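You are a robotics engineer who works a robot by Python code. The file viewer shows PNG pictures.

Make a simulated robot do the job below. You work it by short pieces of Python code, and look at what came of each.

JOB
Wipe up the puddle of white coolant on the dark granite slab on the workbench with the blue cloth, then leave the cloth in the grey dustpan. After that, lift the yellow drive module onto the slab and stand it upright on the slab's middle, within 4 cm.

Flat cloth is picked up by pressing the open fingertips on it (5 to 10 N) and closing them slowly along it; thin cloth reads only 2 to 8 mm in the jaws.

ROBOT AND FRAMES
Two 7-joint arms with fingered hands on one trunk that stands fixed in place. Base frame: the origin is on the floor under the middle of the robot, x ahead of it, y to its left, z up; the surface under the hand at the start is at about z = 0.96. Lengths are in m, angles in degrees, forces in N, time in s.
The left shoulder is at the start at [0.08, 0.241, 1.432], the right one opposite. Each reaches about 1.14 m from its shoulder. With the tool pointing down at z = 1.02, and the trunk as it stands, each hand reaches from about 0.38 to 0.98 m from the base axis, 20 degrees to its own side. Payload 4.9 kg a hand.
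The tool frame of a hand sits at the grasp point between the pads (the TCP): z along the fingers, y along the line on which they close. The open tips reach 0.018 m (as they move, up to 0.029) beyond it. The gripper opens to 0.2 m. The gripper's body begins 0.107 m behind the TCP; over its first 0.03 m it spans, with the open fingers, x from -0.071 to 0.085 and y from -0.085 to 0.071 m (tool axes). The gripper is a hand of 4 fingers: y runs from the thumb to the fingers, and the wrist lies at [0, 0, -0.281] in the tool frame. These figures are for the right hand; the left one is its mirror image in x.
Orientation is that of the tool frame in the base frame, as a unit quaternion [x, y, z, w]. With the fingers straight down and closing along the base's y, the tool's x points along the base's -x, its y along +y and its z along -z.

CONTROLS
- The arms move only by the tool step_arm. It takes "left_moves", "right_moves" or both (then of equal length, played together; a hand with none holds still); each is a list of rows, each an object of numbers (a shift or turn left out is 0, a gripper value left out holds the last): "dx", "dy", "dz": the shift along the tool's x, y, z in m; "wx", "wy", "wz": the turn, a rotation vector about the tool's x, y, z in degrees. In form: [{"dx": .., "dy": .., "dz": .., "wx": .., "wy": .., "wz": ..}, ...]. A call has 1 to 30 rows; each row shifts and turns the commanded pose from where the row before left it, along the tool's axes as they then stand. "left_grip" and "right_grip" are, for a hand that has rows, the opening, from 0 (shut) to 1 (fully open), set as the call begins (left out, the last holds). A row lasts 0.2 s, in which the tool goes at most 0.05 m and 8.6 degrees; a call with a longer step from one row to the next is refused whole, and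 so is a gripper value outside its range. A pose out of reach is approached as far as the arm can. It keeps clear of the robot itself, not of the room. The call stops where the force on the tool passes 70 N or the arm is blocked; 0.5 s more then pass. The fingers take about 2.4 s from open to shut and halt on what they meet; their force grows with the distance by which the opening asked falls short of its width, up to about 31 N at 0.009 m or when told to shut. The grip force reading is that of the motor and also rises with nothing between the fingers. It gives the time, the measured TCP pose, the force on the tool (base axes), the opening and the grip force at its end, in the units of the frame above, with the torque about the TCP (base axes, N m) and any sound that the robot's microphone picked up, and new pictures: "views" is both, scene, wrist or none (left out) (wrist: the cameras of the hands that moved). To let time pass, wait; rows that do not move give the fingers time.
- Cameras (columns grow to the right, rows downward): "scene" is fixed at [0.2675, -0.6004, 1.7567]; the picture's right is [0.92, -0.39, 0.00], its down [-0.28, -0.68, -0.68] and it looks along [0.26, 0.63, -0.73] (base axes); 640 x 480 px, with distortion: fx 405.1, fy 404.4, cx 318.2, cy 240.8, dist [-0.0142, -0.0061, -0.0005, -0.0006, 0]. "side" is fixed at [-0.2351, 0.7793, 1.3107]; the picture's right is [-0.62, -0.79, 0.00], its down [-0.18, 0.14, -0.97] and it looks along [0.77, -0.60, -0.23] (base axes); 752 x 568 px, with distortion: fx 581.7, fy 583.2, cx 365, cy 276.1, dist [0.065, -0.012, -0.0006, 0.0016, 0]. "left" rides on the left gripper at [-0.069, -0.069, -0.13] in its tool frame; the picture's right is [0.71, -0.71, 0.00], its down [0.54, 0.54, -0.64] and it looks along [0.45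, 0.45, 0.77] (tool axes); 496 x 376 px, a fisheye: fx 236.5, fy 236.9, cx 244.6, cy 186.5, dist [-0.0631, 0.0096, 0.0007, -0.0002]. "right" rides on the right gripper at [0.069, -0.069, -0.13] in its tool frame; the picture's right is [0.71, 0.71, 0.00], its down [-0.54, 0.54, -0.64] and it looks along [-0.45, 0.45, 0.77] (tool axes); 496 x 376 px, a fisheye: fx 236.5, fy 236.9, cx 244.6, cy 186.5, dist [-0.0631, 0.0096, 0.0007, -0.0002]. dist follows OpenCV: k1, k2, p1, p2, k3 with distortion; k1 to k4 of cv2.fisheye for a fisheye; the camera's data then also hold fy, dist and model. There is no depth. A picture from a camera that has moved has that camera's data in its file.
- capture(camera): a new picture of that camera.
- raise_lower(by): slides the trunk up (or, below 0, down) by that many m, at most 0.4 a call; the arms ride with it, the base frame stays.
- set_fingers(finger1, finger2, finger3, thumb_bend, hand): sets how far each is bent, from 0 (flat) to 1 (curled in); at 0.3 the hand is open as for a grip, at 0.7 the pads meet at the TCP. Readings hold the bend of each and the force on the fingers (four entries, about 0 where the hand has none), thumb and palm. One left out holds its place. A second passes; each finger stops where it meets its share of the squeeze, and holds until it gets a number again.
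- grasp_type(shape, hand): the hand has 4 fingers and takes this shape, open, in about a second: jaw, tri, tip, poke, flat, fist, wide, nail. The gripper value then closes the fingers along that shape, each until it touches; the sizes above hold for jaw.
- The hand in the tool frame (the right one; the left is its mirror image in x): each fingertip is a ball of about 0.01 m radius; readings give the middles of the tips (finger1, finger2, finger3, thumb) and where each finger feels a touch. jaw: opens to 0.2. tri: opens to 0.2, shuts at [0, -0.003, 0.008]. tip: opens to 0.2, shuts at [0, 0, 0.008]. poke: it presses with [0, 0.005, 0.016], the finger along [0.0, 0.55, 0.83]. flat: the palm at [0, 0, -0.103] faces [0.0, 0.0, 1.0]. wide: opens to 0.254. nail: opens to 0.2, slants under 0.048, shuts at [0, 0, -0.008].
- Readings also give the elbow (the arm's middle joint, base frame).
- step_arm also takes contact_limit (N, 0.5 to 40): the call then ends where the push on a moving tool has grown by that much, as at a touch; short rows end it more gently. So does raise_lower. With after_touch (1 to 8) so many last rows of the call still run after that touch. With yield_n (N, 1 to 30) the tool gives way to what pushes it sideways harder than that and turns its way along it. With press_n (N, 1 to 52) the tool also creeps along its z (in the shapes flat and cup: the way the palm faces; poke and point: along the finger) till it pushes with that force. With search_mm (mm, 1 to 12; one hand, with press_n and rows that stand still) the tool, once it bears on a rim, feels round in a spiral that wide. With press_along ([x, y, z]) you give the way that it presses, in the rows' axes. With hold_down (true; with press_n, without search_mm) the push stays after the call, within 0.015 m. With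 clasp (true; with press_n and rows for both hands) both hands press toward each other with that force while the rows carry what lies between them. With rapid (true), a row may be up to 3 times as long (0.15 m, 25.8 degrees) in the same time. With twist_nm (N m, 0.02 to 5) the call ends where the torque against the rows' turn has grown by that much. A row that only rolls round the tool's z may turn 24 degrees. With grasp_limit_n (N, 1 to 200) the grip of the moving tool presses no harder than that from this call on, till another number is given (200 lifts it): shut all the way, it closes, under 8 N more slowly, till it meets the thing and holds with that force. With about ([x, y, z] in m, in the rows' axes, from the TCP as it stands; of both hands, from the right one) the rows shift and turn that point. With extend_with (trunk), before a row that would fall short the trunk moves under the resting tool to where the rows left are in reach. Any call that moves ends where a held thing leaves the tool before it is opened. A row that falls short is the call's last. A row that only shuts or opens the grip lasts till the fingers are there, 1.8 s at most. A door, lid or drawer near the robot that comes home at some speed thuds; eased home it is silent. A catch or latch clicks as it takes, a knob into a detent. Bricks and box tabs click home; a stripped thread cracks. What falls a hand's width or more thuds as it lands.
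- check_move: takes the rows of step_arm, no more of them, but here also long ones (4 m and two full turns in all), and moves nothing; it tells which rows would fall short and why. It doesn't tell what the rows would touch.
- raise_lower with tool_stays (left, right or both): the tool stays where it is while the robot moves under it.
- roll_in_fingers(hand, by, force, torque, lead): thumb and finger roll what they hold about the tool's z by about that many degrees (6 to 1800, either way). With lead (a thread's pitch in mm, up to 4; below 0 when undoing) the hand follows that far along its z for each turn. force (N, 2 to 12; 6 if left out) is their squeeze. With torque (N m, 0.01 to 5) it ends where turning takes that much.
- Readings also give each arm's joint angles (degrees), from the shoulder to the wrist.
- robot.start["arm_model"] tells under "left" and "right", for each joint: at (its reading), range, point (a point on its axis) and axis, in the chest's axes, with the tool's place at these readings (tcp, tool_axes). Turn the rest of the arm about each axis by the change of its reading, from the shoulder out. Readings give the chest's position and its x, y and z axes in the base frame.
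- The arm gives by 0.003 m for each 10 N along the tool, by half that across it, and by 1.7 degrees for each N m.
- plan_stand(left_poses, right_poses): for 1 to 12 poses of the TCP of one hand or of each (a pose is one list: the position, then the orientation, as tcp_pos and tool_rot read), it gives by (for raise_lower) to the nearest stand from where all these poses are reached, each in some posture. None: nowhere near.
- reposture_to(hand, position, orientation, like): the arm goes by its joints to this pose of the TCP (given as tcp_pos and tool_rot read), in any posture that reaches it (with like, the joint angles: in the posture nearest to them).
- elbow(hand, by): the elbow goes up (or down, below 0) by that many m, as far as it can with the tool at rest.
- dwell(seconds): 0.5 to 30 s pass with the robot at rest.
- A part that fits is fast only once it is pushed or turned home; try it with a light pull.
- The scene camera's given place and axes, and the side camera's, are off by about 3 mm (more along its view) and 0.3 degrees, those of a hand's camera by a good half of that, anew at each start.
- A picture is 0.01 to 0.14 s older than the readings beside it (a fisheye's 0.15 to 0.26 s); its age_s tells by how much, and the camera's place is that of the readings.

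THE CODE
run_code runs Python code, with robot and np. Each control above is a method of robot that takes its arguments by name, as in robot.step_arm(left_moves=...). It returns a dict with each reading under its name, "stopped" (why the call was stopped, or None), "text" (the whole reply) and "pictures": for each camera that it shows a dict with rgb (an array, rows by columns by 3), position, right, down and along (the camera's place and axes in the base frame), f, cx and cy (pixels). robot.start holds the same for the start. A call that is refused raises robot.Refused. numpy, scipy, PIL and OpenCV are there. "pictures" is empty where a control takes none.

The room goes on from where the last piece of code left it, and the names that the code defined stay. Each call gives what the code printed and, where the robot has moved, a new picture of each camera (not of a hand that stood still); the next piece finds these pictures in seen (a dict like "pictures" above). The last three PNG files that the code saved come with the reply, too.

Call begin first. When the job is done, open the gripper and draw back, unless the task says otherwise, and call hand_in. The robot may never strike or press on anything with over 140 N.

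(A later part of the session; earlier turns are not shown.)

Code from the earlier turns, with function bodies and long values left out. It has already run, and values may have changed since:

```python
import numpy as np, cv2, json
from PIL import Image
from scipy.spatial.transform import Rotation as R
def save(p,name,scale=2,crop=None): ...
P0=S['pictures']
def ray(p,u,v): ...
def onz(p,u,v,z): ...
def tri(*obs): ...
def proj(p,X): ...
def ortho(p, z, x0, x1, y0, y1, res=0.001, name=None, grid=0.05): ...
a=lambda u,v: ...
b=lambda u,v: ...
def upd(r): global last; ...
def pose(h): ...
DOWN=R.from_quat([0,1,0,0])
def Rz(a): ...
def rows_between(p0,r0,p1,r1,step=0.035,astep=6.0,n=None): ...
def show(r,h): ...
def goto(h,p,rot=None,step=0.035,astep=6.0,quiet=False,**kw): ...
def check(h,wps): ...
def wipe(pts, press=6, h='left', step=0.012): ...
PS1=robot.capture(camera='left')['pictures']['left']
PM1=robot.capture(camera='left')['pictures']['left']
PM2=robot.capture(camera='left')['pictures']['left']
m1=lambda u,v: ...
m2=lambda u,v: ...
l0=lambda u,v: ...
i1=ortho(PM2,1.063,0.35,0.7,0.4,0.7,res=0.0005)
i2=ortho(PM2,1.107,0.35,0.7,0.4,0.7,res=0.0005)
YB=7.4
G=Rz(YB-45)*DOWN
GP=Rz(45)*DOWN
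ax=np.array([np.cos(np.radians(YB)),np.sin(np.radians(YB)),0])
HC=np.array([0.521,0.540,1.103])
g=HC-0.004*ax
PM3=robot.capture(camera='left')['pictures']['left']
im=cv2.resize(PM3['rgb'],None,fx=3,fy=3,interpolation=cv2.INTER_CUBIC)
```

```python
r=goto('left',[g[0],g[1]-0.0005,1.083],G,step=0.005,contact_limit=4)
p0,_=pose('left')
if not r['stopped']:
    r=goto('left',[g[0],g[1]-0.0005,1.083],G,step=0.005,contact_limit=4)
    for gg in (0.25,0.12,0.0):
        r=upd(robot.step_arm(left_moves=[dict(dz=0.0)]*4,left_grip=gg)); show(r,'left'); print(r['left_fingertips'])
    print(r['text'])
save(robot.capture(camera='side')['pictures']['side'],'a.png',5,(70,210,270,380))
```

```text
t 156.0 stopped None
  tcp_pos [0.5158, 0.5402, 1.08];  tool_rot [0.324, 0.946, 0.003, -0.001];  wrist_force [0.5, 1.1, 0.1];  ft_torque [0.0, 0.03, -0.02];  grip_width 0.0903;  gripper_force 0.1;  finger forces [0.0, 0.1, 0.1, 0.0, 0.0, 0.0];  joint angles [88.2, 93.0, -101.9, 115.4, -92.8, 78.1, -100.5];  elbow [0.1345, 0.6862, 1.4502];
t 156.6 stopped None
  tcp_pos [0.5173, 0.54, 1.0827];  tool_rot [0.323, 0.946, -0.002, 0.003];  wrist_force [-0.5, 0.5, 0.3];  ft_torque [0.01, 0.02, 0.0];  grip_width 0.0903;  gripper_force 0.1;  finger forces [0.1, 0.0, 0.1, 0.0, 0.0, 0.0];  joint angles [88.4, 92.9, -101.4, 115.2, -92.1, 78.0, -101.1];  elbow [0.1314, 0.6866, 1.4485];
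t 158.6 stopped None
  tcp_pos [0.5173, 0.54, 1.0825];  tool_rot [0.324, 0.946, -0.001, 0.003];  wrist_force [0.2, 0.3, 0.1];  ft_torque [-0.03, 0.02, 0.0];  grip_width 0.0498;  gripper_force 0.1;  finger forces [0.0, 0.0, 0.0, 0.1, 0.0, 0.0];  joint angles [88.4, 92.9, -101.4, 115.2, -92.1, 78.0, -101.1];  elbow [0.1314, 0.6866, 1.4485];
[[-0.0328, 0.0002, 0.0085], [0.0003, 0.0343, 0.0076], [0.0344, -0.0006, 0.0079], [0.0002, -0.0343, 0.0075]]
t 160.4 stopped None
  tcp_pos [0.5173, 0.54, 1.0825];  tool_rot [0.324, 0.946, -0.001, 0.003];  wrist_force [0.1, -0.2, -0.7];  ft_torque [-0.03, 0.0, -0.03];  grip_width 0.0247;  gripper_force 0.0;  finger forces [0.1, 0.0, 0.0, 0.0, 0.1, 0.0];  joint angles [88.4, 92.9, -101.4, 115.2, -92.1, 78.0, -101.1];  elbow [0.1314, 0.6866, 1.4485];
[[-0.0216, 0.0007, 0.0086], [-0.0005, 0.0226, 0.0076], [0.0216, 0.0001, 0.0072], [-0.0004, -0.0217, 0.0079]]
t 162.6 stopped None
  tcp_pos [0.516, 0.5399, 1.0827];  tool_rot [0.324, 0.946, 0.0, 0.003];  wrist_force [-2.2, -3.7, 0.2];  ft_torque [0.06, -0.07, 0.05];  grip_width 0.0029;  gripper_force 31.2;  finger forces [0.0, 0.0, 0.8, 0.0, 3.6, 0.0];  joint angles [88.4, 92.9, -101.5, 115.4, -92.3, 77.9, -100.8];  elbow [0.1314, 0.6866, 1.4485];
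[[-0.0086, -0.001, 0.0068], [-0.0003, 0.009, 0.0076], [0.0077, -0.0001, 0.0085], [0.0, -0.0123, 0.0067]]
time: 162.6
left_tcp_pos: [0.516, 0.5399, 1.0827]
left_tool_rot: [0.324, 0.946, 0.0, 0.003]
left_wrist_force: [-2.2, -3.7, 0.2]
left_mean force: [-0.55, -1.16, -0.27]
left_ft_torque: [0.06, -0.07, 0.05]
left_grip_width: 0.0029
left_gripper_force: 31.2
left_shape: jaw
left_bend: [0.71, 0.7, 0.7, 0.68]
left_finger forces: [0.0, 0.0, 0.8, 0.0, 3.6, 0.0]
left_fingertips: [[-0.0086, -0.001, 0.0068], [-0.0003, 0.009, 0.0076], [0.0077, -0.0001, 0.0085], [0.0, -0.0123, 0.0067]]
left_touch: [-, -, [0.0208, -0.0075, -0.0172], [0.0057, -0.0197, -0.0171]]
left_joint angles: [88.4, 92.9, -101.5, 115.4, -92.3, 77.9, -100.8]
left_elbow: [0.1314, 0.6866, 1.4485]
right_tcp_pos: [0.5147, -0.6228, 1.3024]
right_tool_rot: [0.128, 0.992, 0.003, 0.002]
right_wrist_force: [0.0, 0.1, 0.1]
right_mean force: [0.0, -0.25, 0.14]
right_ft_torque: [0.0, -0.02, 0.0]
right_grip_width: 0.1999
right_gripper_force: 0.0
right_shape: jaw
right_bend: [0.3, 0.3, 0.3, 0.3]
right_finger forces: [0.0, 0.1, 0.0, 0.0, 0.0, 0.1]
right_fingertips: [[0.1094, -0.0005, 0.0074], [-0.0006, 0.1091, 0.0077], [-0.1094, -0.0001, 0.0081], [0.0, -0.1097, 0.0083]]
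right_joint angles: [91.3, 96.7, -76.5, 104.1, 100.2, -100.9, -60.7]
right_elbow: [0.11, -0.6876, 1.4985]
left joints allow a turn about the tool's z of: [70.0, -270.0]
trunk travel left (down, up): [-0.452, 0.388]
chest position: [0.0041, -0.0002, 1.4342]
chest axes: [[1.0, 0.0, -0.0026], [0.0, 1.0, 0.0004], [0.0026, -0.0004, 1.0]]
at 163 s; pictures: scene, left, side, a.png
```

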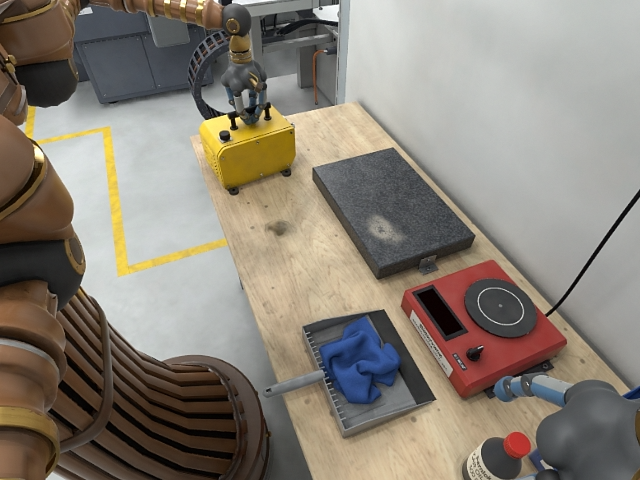

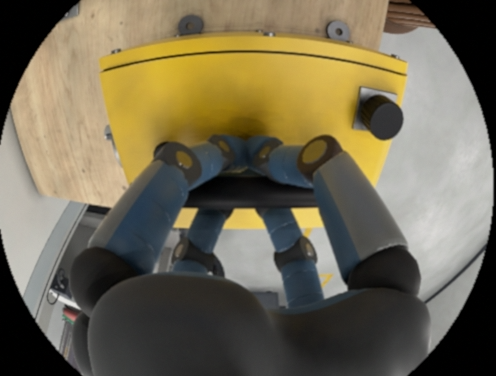

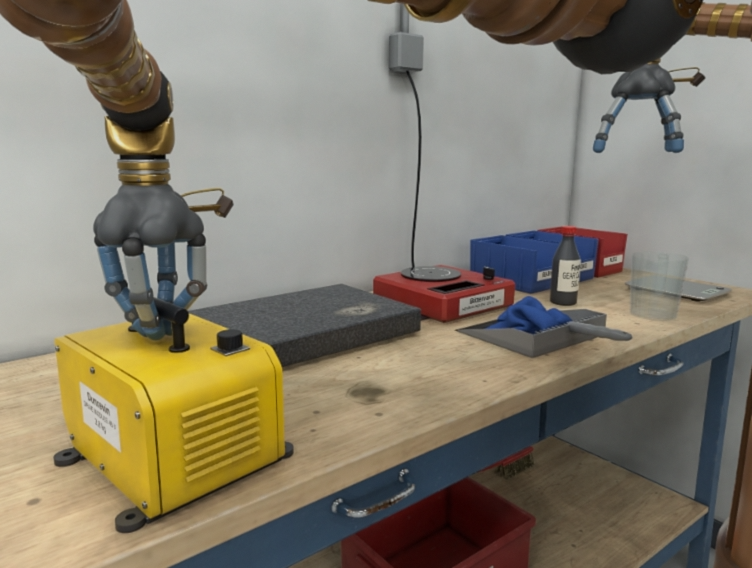

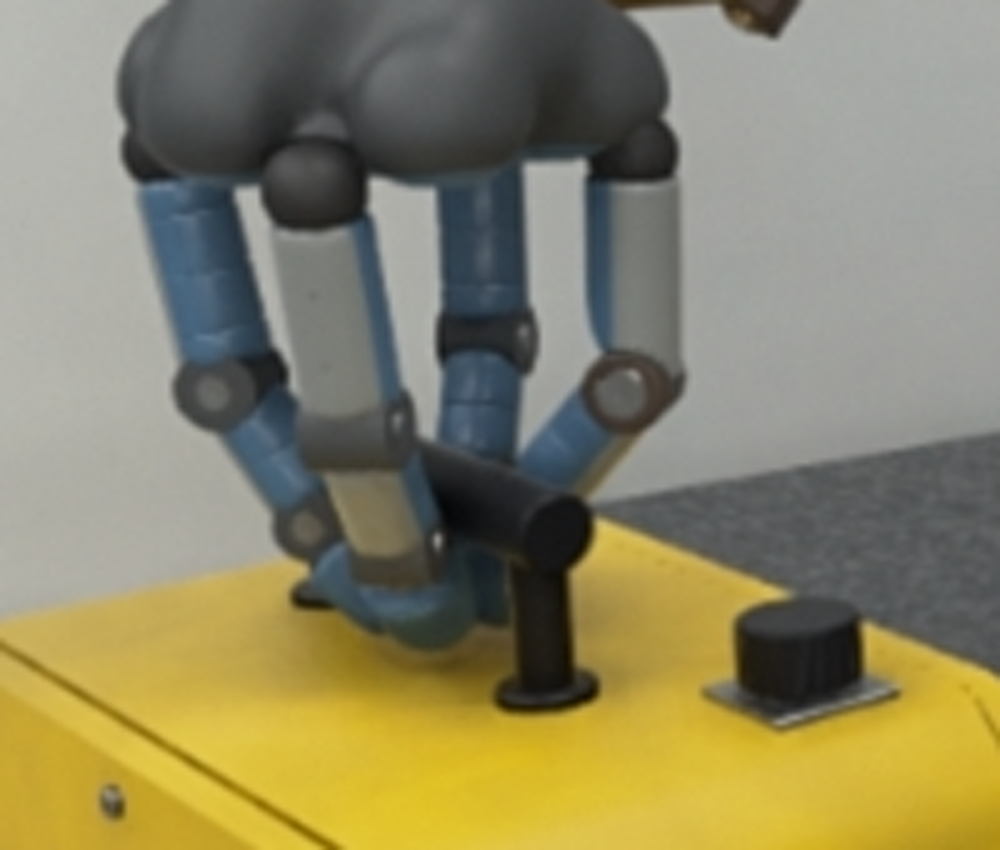

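```python
for i in range(6):
    r=upd(robot.step_arm(left_moves=[dict(dz=-0.002),dict(dz=-0.002),dict(),dict(),dict()]))
    print(r['left_tcp_pos'],r['left_tool_rot'],r['left_mean force'],r['left_ft_torque'],r['left_grip_width'],r['left_finger forces'],r['left_bend'],r['stopped'])
    if r['stopped'] or r['left_grip_width']>0.025: break
print(r.get('left_touch'),r['left_fingertips'])
save(robot.capture(camera='side')['pictures']['side'],'a.png',3,(20,200,340,560))
```

```text
[0.5168, 0.54, 1.0843] [0.324, 0.946, 0.0, 0.003] [-1.16, -3.88, -3.81] [0.05, -0.11, 0.09] 0.0029 [0.0, 0.1, 2.0, 0.1, 4.2, 0.1] [0.71, 0.7, 0.7, 0.68] None
[0.518, 0.5395, 1.0863] [0.324, 0.946, 0.0, 0.003] [-1.05, -2.93, -11.42] [0.08, -0.18, 0.09] 0.0029 [0.1, 0.4, 3.9, 0.0, 3.0, 0.0] [0.71, 0.7, 0.7, 0.68] None
[0.5179, 0.5388, 1.0872] [0.324, 0.946, 0.0, 0.004] [1.52, -3.89, -19.26] [0.13, -0.21, 0.07] 0.0029 [0.0, 0.2, 3.5, 0.0, 1.8, 0.1] [0.71, 0.7, 0.7, 0.68] None
[0.5178, 0.5398, 1.089] [0.324, 0.946, 0.0, 0.004] [0.64, -4.07, -26.01] [0.15, -0.25, 0.08] 0.0029 [0.1, 0.1, 2.8, 0.0, 0.9, 0.0] [0.71, 0.7, 0.7, 0.68] None
[0.5178, 0.5419, 1.0904] [0.324, 0.946, 0.0, 0.007] [-0.7, -0.27, -35.65] [0.01, -0.37, 0.03] 0.0029 [0.0, 0.0, 2.0, 0.1, 0.2, 0.0] [0.71, 0.7, 0.7, 0.68] None
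[0.519, 0.5414, 1.1043] [0.323, 0.946, -0.003, 0.005] [0.09, -0.23, -37.03] [0.09, -0.52, 0.04] 0.0029 [0.0, 0.3, 1.4, 0.1, 0.1, 0.0] [0.71, 0.7, 0.7, 0.68] None
[None, None, [0.0223, -0.0078, -0.0119], None] [[-0.0086, -0.001, 0.0068], [-0.0003, 0.009, 0.0076], [0.0091, -0.0002, 0.0084], [0.0, -0.0117, 0.0075]]
at 170 s; pictures: scene, right, left, side, a.png
```

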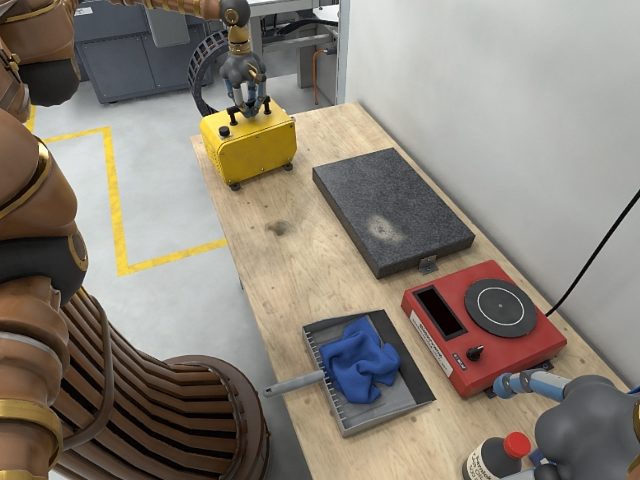

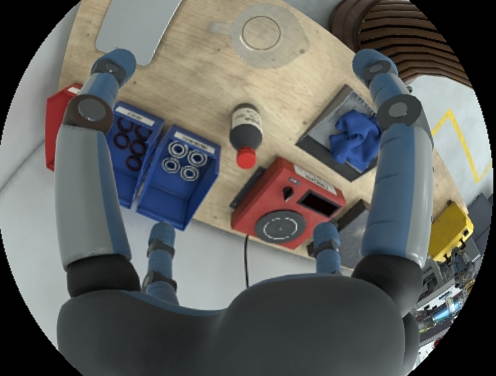

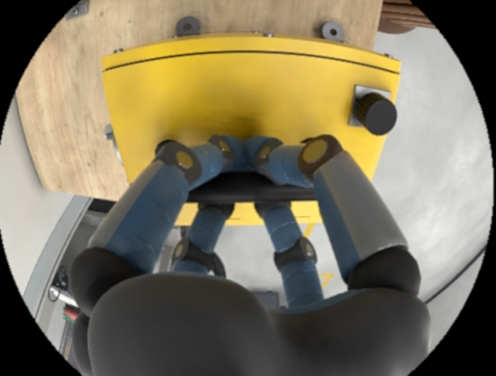

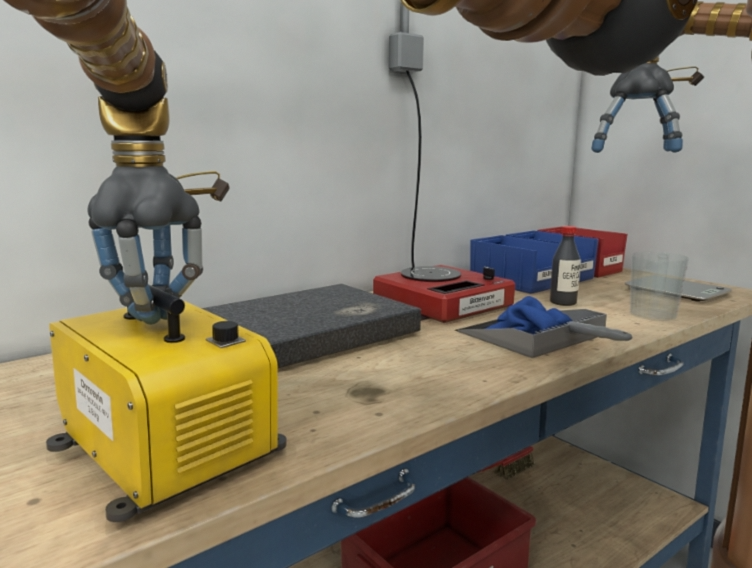

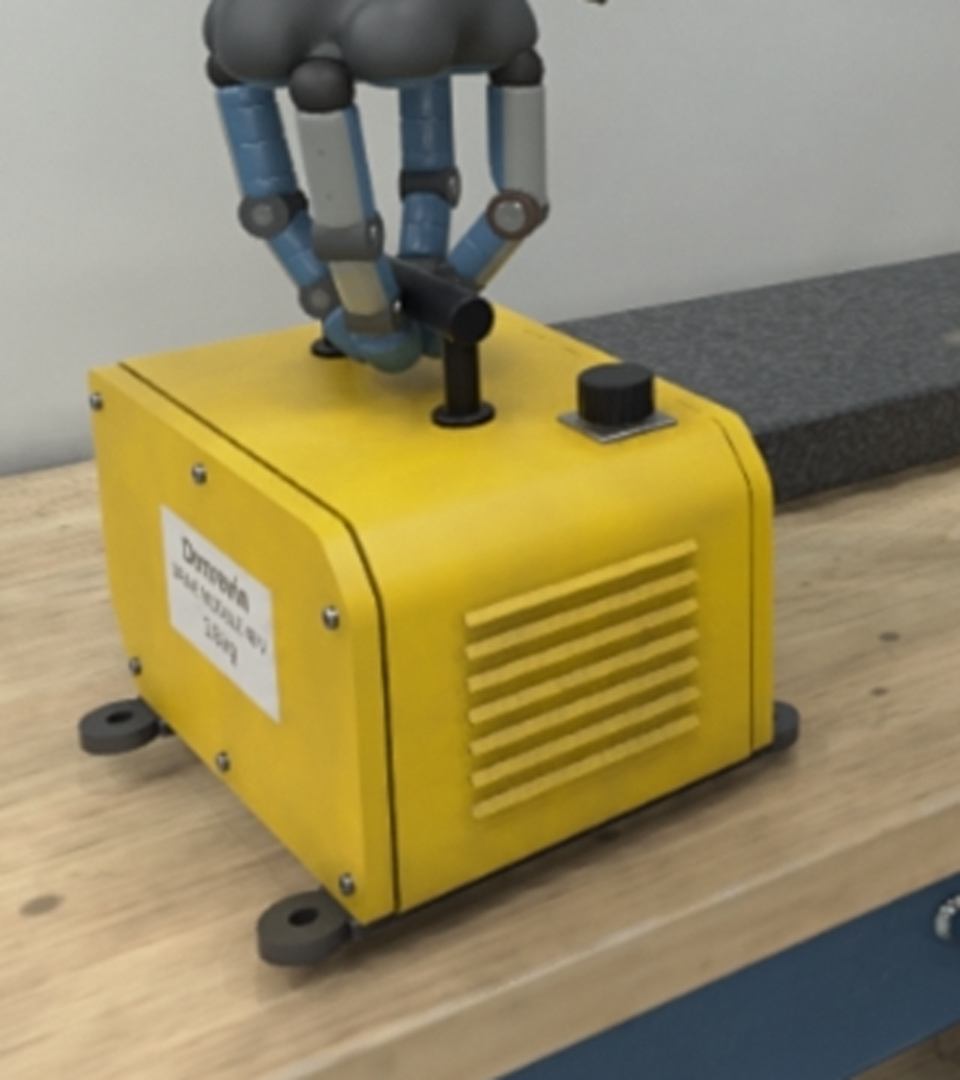

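```python
def brief(r): print(r['left_tcp_pos'],r['left_tool_rot'],r.get('left_mean force',r['left_wrist_force']),r['left_ft_torque'],r['left_grip_width'],r['left_finger forces'],r['stopped'],[ (k,r[k]) for k in r if 'sound' in k])
for i in range(14):
    r=upd(robot.step_arm(left_moves=[dict(dz=0.0015),dict(dz=0.0015),dict(),dict(),dict()])); brief(r)
    if r['stopped'] or r['left_mean force'][2]>-4: break
```

```text
[0.5183, 0.5387, 1.1048] [0.324, 0.946, -0.002, 0.003] [0.11, 0.05, -37.33] [0.03, -0.48, 0.01] 0.0029 [0.1, 0.2, 1.4, 0.0, 0.0, 0.0] None []
[0.5181, 0.5387, 1.1001] [0.324, 0.946, -0.002, 0.003] [0.41, 0.07, -37.17] [0.04, -0.45, 0.02] 0.0029 [0.1, 0.1, 1.2, 0.0, 0.1, 0.0] None []
[0.5182, 0.5378, 1.0986] [0.324, 0.946, -0.001, 0.003] [-0.23, -0.42, -37.34] [0.0, -0.5, 0.0] 0.0029 [0.0, 0.2, 1.2, 0.1, 0.0, 0.0] None []
[0.5167, 0.5392, 1.0951] [0.324, 0.946, -0.001, 0.003] [0.23, 0.09, -37.34] [0.01, -0.48, 0.03] 0.0029 [0.1, 0.1, 1.0, 0.1, 0.0, 0.0] None []
[0.5182, 0.5398, 1.0935] [0.324, 0.946, -0.002, 0.001] [0.62, 0.08, -35.8] [-0.02, -0.36, -0.01] 0.0029 [0.0, 0.1, 1.2, 0.1, 0.0, 0.0] None []
[0.5186, 0.5387, 1.0893] [0.324, 0.946, -0.003, 0.0] [0.7, -0.3, -33.88] [-0.01, -0.26, -0.03] 0.0029 [0.0, 0.1, 1.5, 0.1, 0.1, 0.1] None []
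[0.5175, 0.5388, 1.0893] [0.324, 0.946, -0.003, -0.001] [0.45, 0.24, -24.95] [0.01, -0.21, -0.01] 0.0029 [0.0, 0.1, 1.9, 0.0, 0.0, 0.0] None []
[0.5174, 0.5388, 1.0891] [0.324, 0.946, -0.002, -0.002] [2.52, -0.26, -19.45] [0.01, -0.14, 0.02] 0.0029 [0.0, 0.0, 2.1, 0.1, 0.0, 0.0] None []
[0.5173, 0.5387, 1.0888] [0.324, 0.946, -0.002, -0.002] [2.42, 0.42, -12.55] [0.02, -0.06, 0.01] 0.003 [0.0, 0.2, 2.6, 0.0, 0.1, 0.1] None []
[0.5182, 0.5386, 1.0871] [0.324, 0.946, -0.002, -0.003] [3.46, 1.58, -5.46] [-0.09, -0.01, -0.03] 0.0034 [0.1, 0.4, 4.5, 0.0, 0.2, 0.0] None []
[0.5178, 0.5385, 1.0855] [0.324, 0.946, -0.003, -0.002] [1.08, 2.87, -3.12] [-0.1, -0.04, -0.04] 0.0034 [0.0, 0.5, 5.3, 0.0, 1.3, 0.0] None []
at 185 s; pictures: scene, left, side
```

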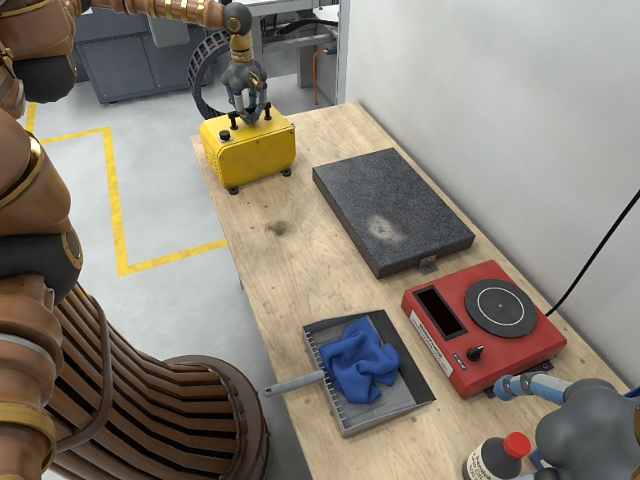

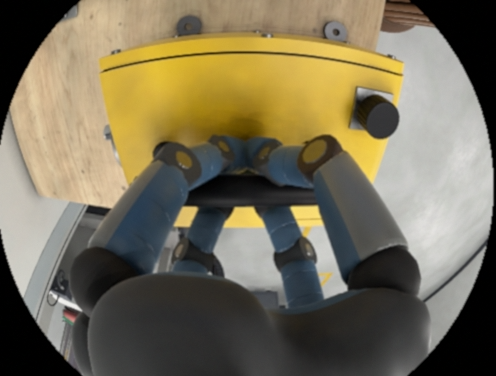

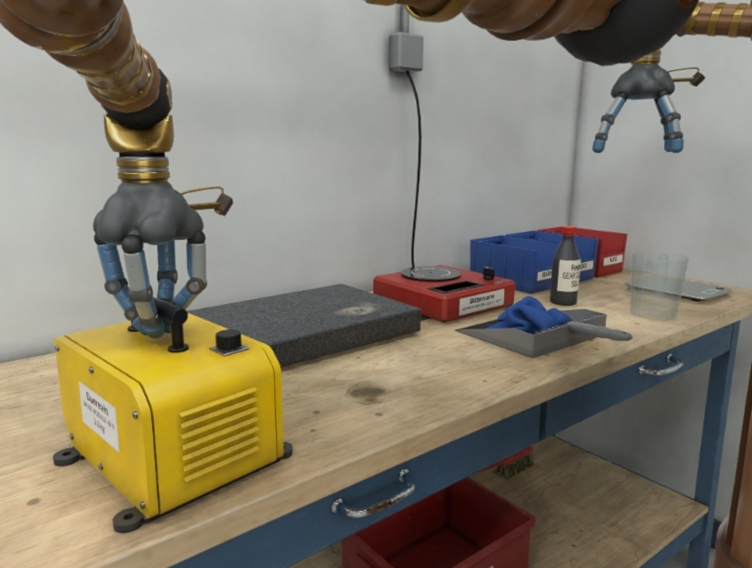

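```python
r=upd(robot.step_arm(left_moves=[dict(dz=0.002),dict(),dict(),dict()],left_grip=0.15)); brief(r)
p0,_=pose('left')
tgt=np.array([0.5178,0.5392,1.083])-0.013*ax
r=goto('left',tgt,G,step=0.004,contact_limit=5)
r=upd(robot.step_arm(left_moves=[dict()]*5,left_grip=0.0)); brief(r); print(r['left_fingertips'],r.get('left_touch'))
for i in range(6):
    r=upd(robot.step_arm(left_moves=[dict(dz=-0.002),dict(dz=-0.002),dict(),dict(),dict()])); brief(r)
    if r['stopped'] or r['left_grip_width']>0.02: break
print(r['left_fingertips'],r.get('left_touch'))
save(robot.capture(camera='side')['pictures']['side'],'a.png',3,(20,200,340,560))
```

```text
[0.5185, 0.5362, 1.0757] [0.322, 0.947, -0.001, 0.002] [-0.04, 0.45, 7.12] [-0.04, 0.06, 0.02] 0.0345 [1.0, 0.9, 1.2, 0.0, 3.6, 0.0] None []
t 187.9 stopped None
  tcp_pos [0.5029, 0.5416, 1.0786];  tool_rot [0.322, 0.947, -0.002, 0.001];  wrist_force [0.2, 0.5, 0.6];  ft_torque [0.0, 0.0, -0.01];  grip_width 0.0289;  gripper_force 0.0;  finger forces [0.0, 0.0, 0.0, 0.0, 0.0, 0.0];  joint angles [90.2, 90.8, -101.6, 116.6, -94.5, 79.1, -100.9];  elbow [0.1161, 0.6881, 1.4394];
[0.5042, 0.5412, 1.0783] [0.322, 0.947, 0.0, 0.001] [-0.07, -0.78, 0.38] [0.03, -0.05, 0.0] 0.0044 [0.4, 0.0, 0.1, 0.0, 2.1, 0.1] None []
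[[-0.0082, -0.0007, 0.0078], [0.0004, 0.0105, 0.0081], [0.008, -0.0009, 0.008], [0.0002, -0.0126, 0.0068]] [[-0.0234, 0.0059, -0.0224], None, None, [0.0061, -0.0235, -0.021]]
[0.5056, 0.5392, 1.0829] [0.321, 0.947, 0.001, 0.002] [-0.42, -4.21, -4.51] [0.12, -0.04, 0.05] 0.0046 [0.2, 0.0, 0.0, 0.0, 5.3, 0.1] None []
[0.5045, 0.5396, 1.0847] [0.321, 0.947, 0.001, 0.002] [0.0, -6.2, -7.86] [0.19, -0.07, 0.06] 0.0046 [1.1, 0.0, 1.5, 0.1, 4.9, 0.0] None []
[0.5049, 0.5393, 1.0852] [0.321, 0.947, 0.002, 0.002] [0.88, -6.46, -13.42] [0.22, -0.16, 0.05] 0.0045 [1.1, 0.0, 2.2, 0.0, 2.9, 0.0] None []
[0.5045, 0.5398, 1.088] [0.321, 0.947, 0.001, 0.002] [0.93, -5.12, -21.33] [0.13, -0.19, 0.0] 0.0045 [0.6, 0.1, 2.1, 0.0, 1.2, 0.1] None []
[0.5044, 0.5402, 1.0884] [0.322, 0.947, -0.001, 0.002] [0.33, -3.72, -25.48] [0.1, -0.2, -0.05] 0.0045 [0.3, 0.1, 1.8, 0.1, 0.5, 0.0] None []
[0.5047, 0.5406, 1.0902] [0.322, 0.947, -0.001, 0.005] [0.17, -0.47, -36.6] [0.04, -0.27, 0.01] 0.0043 [0.1, 0.1, 1.1, 0.0, 0.1, 0.1] None []
[[-0.0082, -0.0007, 0.0078], [0.0004, 0.01, 0.0078], [0.0079, -0.0009, 0.0084], [-0.0005, -0.0119, 0.0073]] [None, None, [0.022, -0.0067, -0.0122], None]
at 197 s; pictures: scene, left, side, a.png
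```

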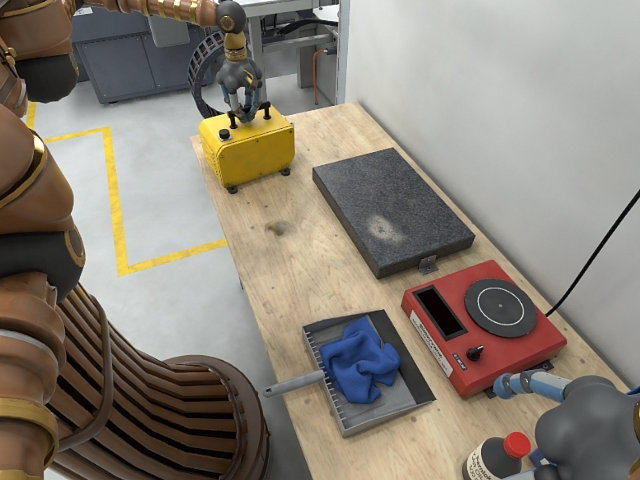

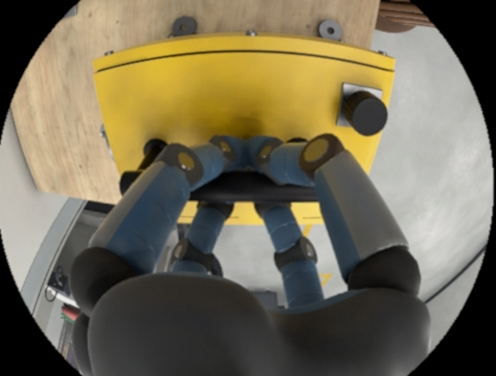

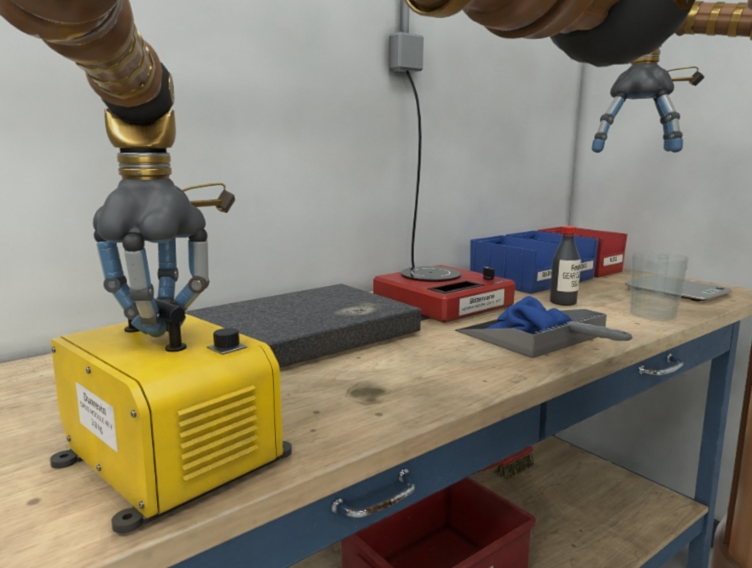

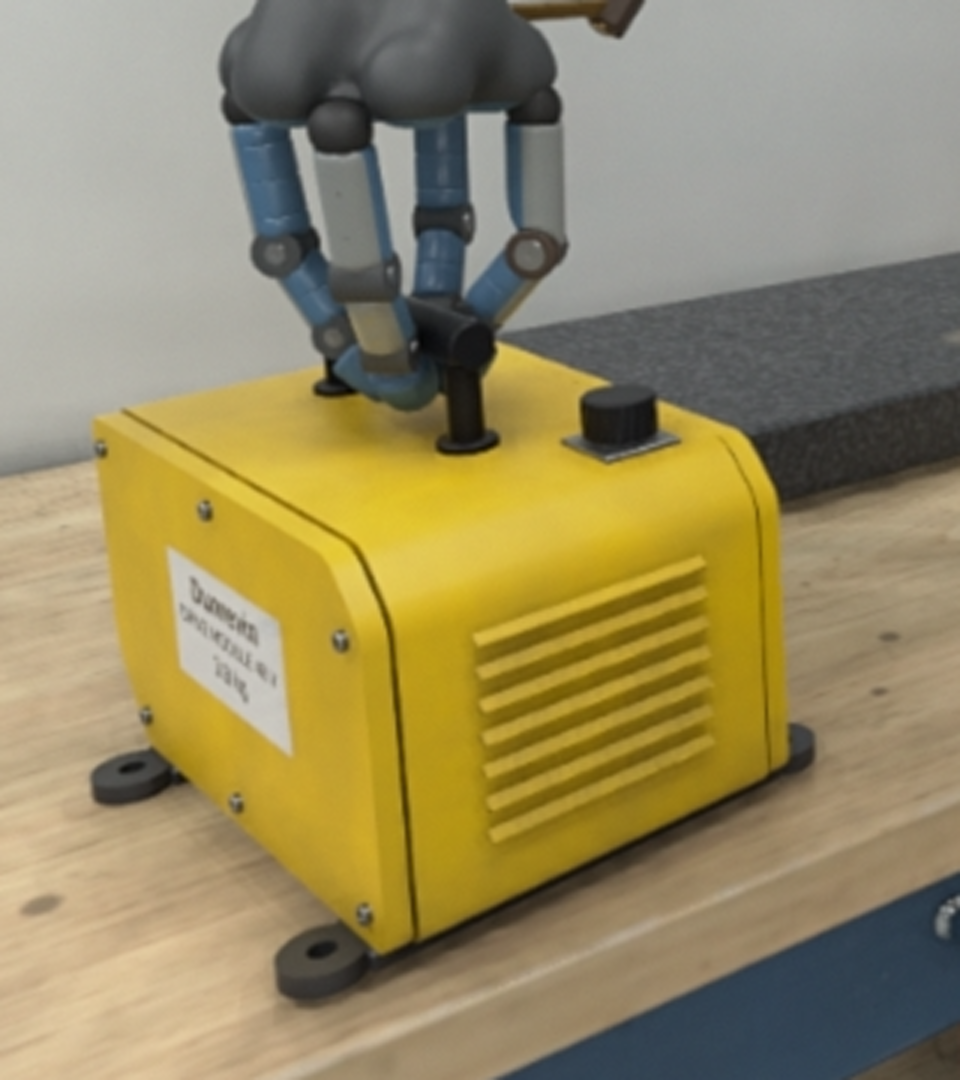

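```python
def smooth(h,p,rot,n,**kw):
    # eased straight move, n<=30 rows
    p0,r0=pose(h); d=np.array(p)-p0; rv=(r0.inv()*rot).as_rotvec()
    t=np.linspace(0,1,n+1); s=0.5-0.5*np.cos(np.pi*t); rows=[]; rr=r0
    for ds in np.diff(s):
        v=rr.inv().apply(d*ds); w=np.degrees(rv*ds)
        rows.append(dict(dx=float(v[0]),dy=float(v[1]),dz=float(v[2]),wx=float(w[0]),wy=float(w[1]),wz=float(w[2])))
        rr=rr*R.from_rotvec(rv*ds)
    r=upd(robot.step_arm(**{h+'_moves':rows},**kw)); brief(r); return r
r=upd(robot.step_arm(left_moves=[dict(dz=-0.002)]*4+[dict()]*3)); brief(r)
r=smooth('left',[0.507,0.538,1.195],G,20)
r=upd(robot.dwell(seconds=1)); brief(r)
```

```text
[0.5044, 0.5409, 1.1106] [0.323, 0.947, -0.001, 0.001] [-0.04, 0.21, -37.21] [0.0, -0.2, 0.0] 0.0043 [0.0, 0.0, 0.9, 0.0, 0.1, 0.0] None []
[0.5064, 0.5377, 1.1942] [0.322, 0.947, -0.001, 0.0] [-0.9, 0.7, -37.1] [-0.02, -0.23, 0.02] 0.0043 [0.0, 0.0, 0.7, 0.0, 0.0, 0.1] None []
[0.5063, 0.5377, 1.1942] [0.324, 0.946, -0.001, -0.001] [-0.12, 0.02, -37.63] [0.0, -0.23, -0.03] 0.0043 [0.0, 0.0, 0.7, 0.0, 0.1, 0.0] None []
at 204 s; pictures: scene, left, side
```

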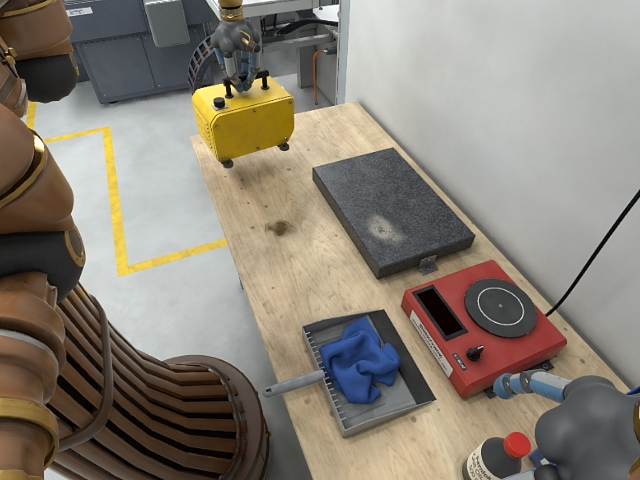

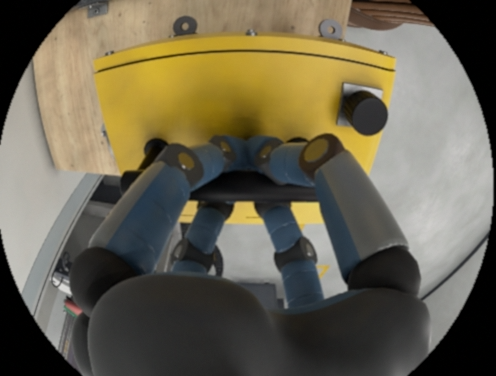

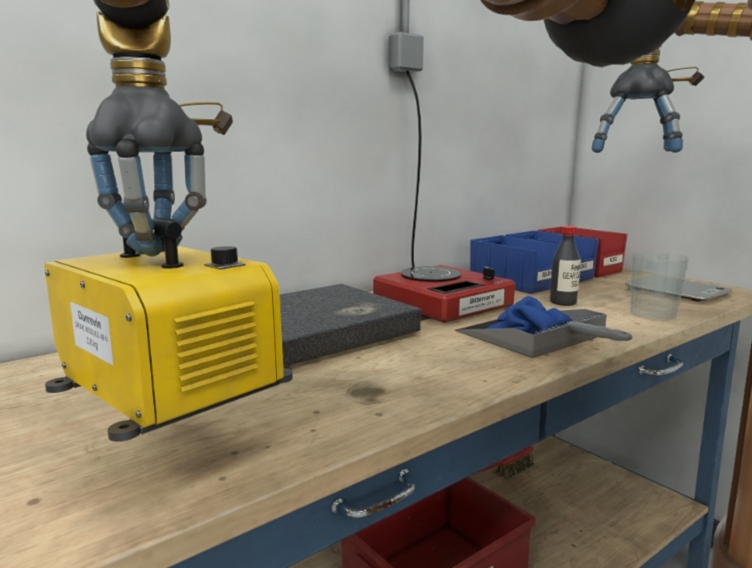

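```python
GM=Rz(3)*DOWN
r=smooth('left',[0.58,0.44,1.195],GM,24)
if not r['stopped'] and r['left_grip_width']<0.015:
    r=smooth('left',[0.68,0.31,1.195],GP,24)
r=upd(robot.dwell(seconds=0.8)); brief(r); print(r['left_joint angles'])
```

```text
[0.5809, 0.4396, 1.1943] [-0.027, 1.0, 0.001, 0.002] [0.4, -0.4, -38.0] [0.11, -0.15, 0.01] 0.0043 [0.0, 0.0, 0.6, 0.1, 0.0, 0.1] None []
[0.6796, 0.3116, 1.1947] [-0.384, 0.923, 0.003, -0.002] [-0.1, 0.5, -37.1] [0.25, -0.04, -0.05] 0.0043 [0.0, 0.0, 50.3, 0.1, 0.0, 0.0] None []
[0.6797, 0.3115, 1.1947] [-0.384, 0.923, 0.003, -0.002] [-0.15, 0.23, -37.51] [0.19, -0.02, 0.04] 0.0043 [0.0, 0.1, 49.9, 0.0, 0.0, 0.1] None []
[55.7, 101.6, -95.2, 103.7, -80.1, 82.5, 1.9]
at 216 s; pictures: scene, left, side
```

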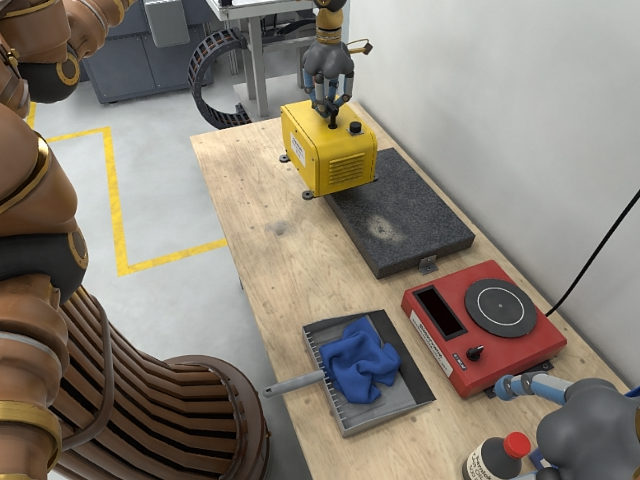

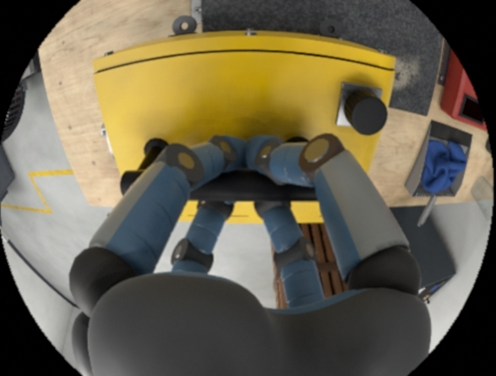

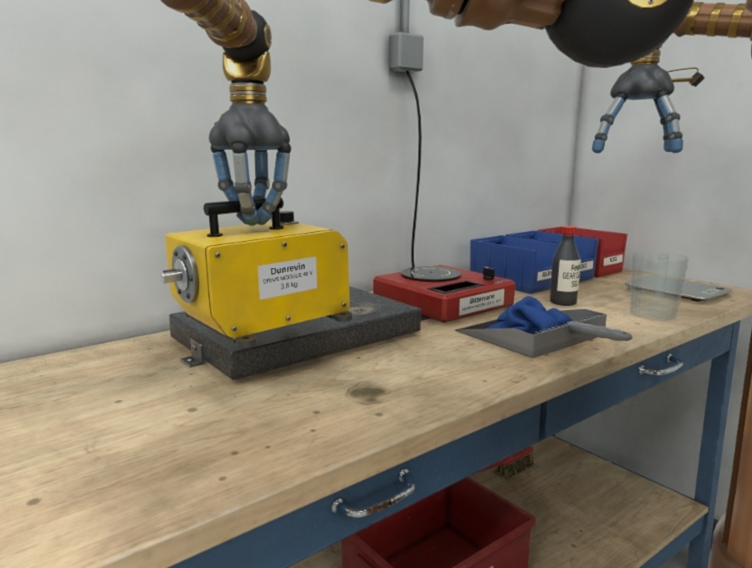

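```python
PSIDE=seen['side']
r=smooth('left',[0.812,0.157,1.193],GP,26)
if not r['stopped'] and r['left_grip_width']<0.015:
    r=smooth('left',[0.812,0.157,1.166],GP,10)
r=upd(robot.dwell(seconds=0.8)); brief(r); print(r['left_joint angles'],r.get('left_touch'),r['left_fingertips'])
save(robot.capture(camera='side')['pictures']['side'],'a.png',4,(150,170,450,390))
```

```text
[0.8124, 0.1554, 1.1945] [-0.383, 0.924, -0.001, -0.001] [0.1, -0.2, -36.2] [0.24, -0.05, -0.02] 0.0043 [0.0, 0.1, 50.5, 0.1, 0.0, 0.0] None []
[0.8113, 0.1568, 1.1658] [-0.383, 0.924, -0.001, -0.001] [-0.3, 0.4, -37.5] [0.23, -0.01, -0.01] 0.0043 [0.0, 0.0, 50.6, 0.0, 0.0, 0.1] None []
[0.8113, 0.1567, 1.1656] [-0.383, 0.924, -0.001, -0.001] [0.07, 0.06, -37.15] [0.19, -0.03, 0.02] 0.0043 [0.0, 0.0, 50.3, 0.0, 0.1, 0.0] None []
[29.9, 97.4, -98.6, 77.0, -81.0, 82.9, 1.1] [None, None, [0.0102, -0.0014, 0.0007], None] [[-0.0066, -0.001, 0.008], [0.0012, 0.0093, 0.0074], [0.0088, 0.0011, 0.0085], [-0.0005, -0.0119, 0.0073]]
at 226 s; pictures: scene, left, side, a.png
```

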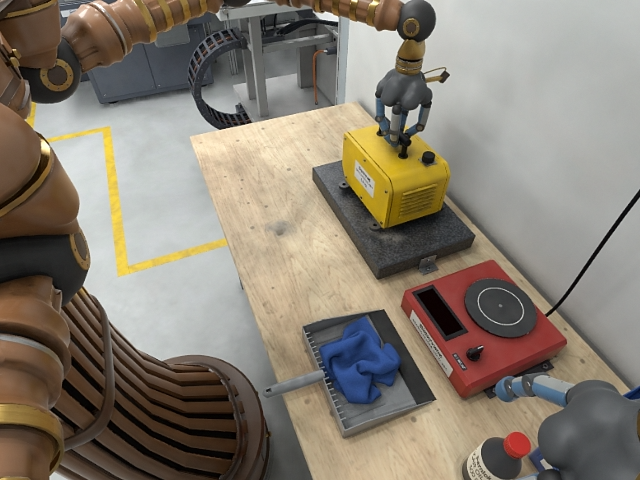

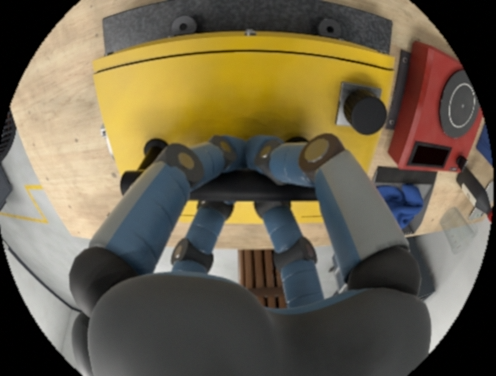

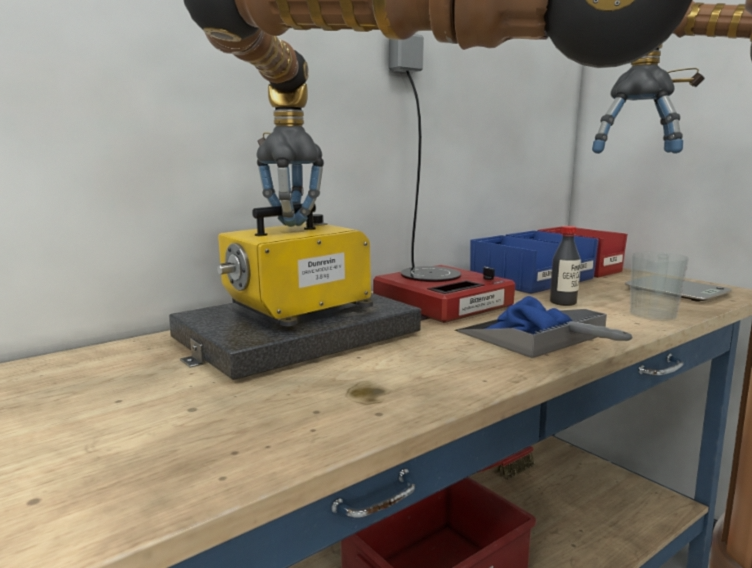

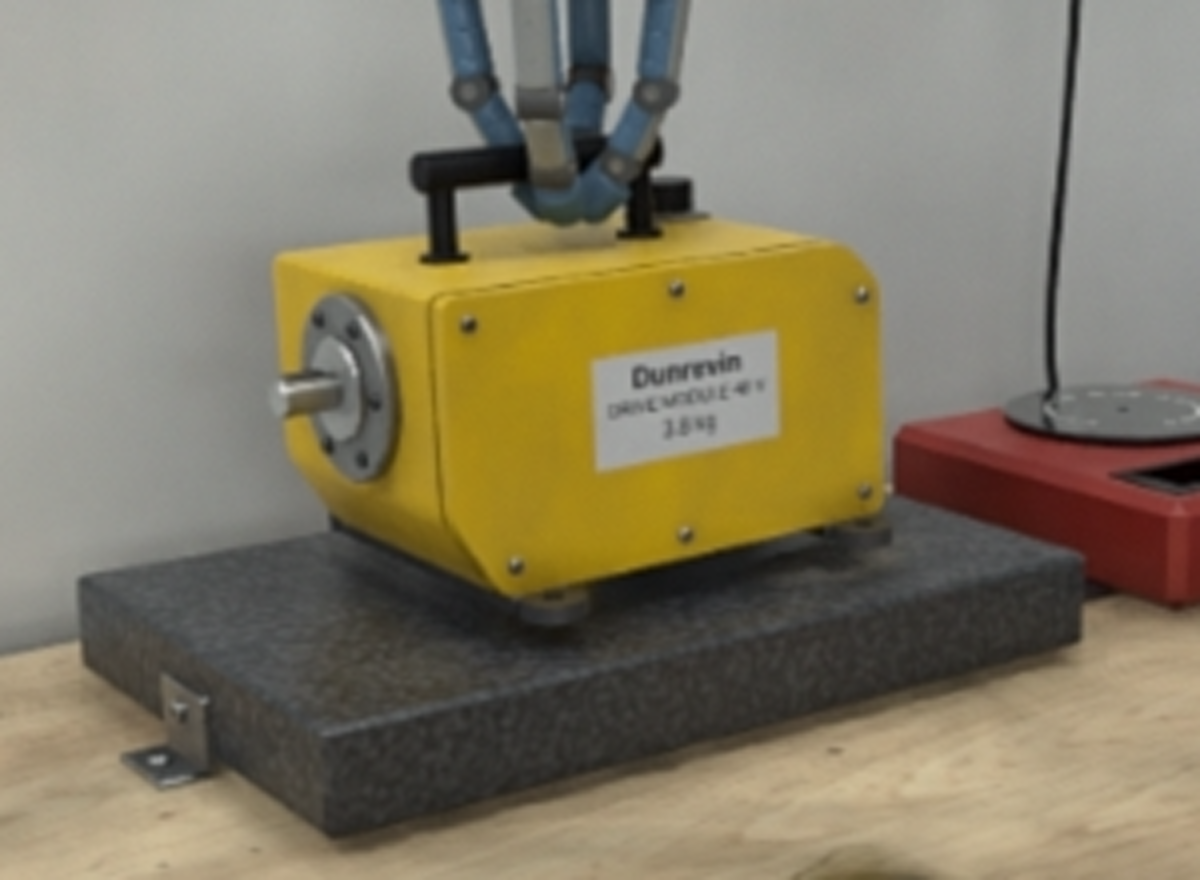

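```python
for i in range(20):
    r=upd(robot.step_arm(left_moves=[dict(dz=0.0015),dict(dz=0.0015),dict(),dict(),dict()])); brief(r)
    if r['stopped'] or r['left_mean force'][2]>-5: break
```

```text
[0.811, 0.1577, 1.1627] [-0.383, 0.924, -0.001, -0.001] [0.18, -0.07, -37.14] [0.18, -0.02, 0.0] 0.0043 [0.0, 0.0, 50.4, 0.1, 0.1, 0.0] None []
[0.8122, 0.1559, 1.1602] [-0.383, 0.924, -0.001, -0.001] [0.03, -0.19, -37.47] [0.18, -0.06, 0.01] 0.0043 [0.0, 0.0, 50.5, 0.0, 0.0, 0.0] None []
[0.8123, 0.1551, 1.1573] [-0.383, 0.924, -0.001, -0.001] [0.29, 0.12, -37.16] [0.2, 0.0, 0.0] 0.0043 [0.1, 0.1, 50.3, 0.0, 0.0, 0.0] None []
[0.811, 0.1573, 1.1525] [-0.383, 0.924, -0.001, -0.001] [0.04, 0.2, -37.41] [0.2, -0.02, 0.01] 0.0043 [0.0, 0.0, 50.6, 0.0, 0.1, 0.0] None []
[0.8121, 0.1546, 1.1514] [-0.383, 0.924, 0.0, 0.0] [0.41, -0.63, -34.52] [0.31, -0.04, -0.02] 0.0043 [0.0, 0.0, 50.6, 0.0, 0.1, 0.0] None []
[0.8105, 0.155, 1.1493] [-0.383, 0.924, 0.0, 0.0] [0.01, -2.38, -30.18] [0.34, -0.01, 0.0] 0.0043 [0.0, 0.0, 50.4, 0.0, 0.0, 0.0] None []
[0.8105, 0.155, 1.149] [-0.383, 0.924, -0.001, 0.0] [1.5, -1.77, -22.83] [0.25, -0.04, 0.0] 0.0043 [0.0, 0.1, 0.3, 0.1, 0.0, 0.0] None []
[0.8105, 0.1559, 1.1485] [-0.383, 0.924, -0.002, 0.0] [1.62, -1.87, -16.06] [0.19, 0.0, 0.03] 0.0043 [0.0, 0.0, 0.6, 0.1, 0.0, 0.0] None []
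[0.8106, 0.156, 1.1482] [-0.383, 0.924, -0.003, 0.0] [1.03, -2.32, -10.09] [0.11, 0.02, -0.02] 0.0043 [0.0, 0.0, 0.4, 0.1, 0.0, 0.1] None []
[0.8107, 0.156, 1.1487] [-0.383, 0.924, -0.004, 0.0] [1.18, -2.52, -5.59] [0.03, 0.02, -0.02] 0.0043 [0.0, 0.0, 1.0, 0.0, 0.0, 0.0] None []
[0.8119, 0.1557, 1.1481] [-0.382, 0.924, -0.004, 0.0] [-0.33, -3.37, -0.83] [0.06, 0.0, -0.02] 0.0043 [0.2, 0.1, 3.2, 0.0, 0.2, 0.1] None []
at 238 s; pictures: scene, left, side
```

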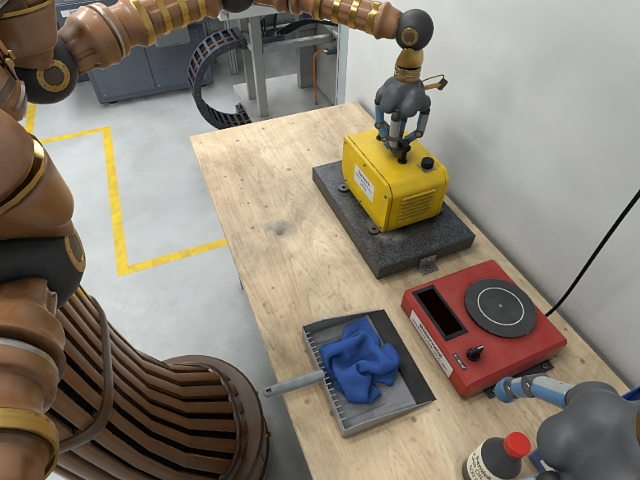

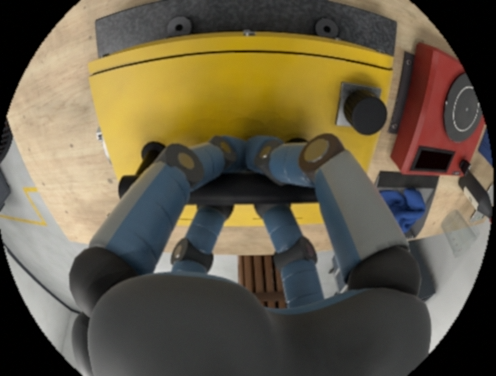

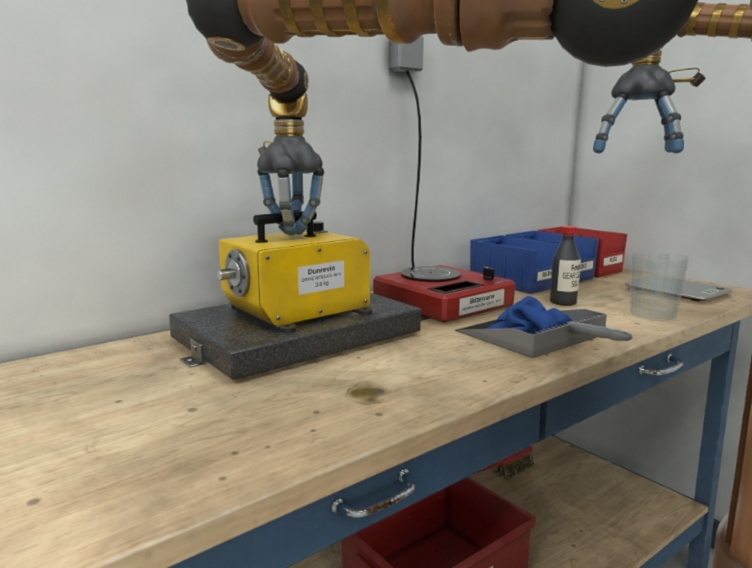

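```python
r=upd(robot.step_arm(left_moves=[dict(dz=-0.001),dict(dz=-0.001),dict(dz=-0.001),dict(),dict(),dict(),dict()],left_grip=0.42)); brief(r); print(r['left_fingertips'])
if r['left_grip_width']>0.07:
    p0,_=pose('left')
    r=goto('left',[p0[0],p0[1],1.21],GP,step=0.006,contact_limit=5)
    if not r['stopped']:
        r=goto('left',[p0[0],p0[1],1.33],GP,step=0.02,left_grip=1.0)
```

```text
[0.8104, 0.156, 1.1372] [-0.382, 0.924, -0.002, -0.001] [-0.3, -0.11, 1.64] [-0.05, 0.12, 0.02] 0.085 [0.5, 0.8, 2.3, 0.1, 0.1, 0.1] None []
[[-0.0505, 0.0003, 0.0081], [0.0012, 0.0523, 0.0074], [0.0522, 0.0002, 0.0084], [-0.0003, -0.0519, 0.0077]]
t 247.1 stopped None
  tcp_pos [0.8121, 0.1581, 1.2104];  tool_rot [-0.382, 0.924, 0.0, 0.001];  wrist_force [0.2, 0.0, 0.4];  ft_torque [0.02, 0.01, 0.0];  grip_width 0.0842;  gripper_force 0.1;  finger forces [0.1, 0.0, 0.0, 0.0, 0.1, 0.1];  joint angles [29.4, 100.0, -96.8, 75.2, -78.7, 85.7, -0.3];  elbow [0.4857, 0.4201, 1.5169];
t 248.8 stopped None
  tcp_pos [0.8115, 0.1553, 1.3272];  tool_rot [-0.382, 0.924, 0.0, 0.001];  wrist_force [0.1, -0.8, -0.6];  ft_torque [0.02, 0.02, 0.01];  grip_width 0.1999;  gripper_force 0.0;  finger forces [0.0, 0.0, 0.0, 0.0, 0.0, 0.1];  joint angles [28.3, 107.9, -91.9, 70.4, -72.6, 93.9, -2.7];  elbow [0.4745, 0.4077, 1.568];
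at 249 s; pictures: scene, left, side
```

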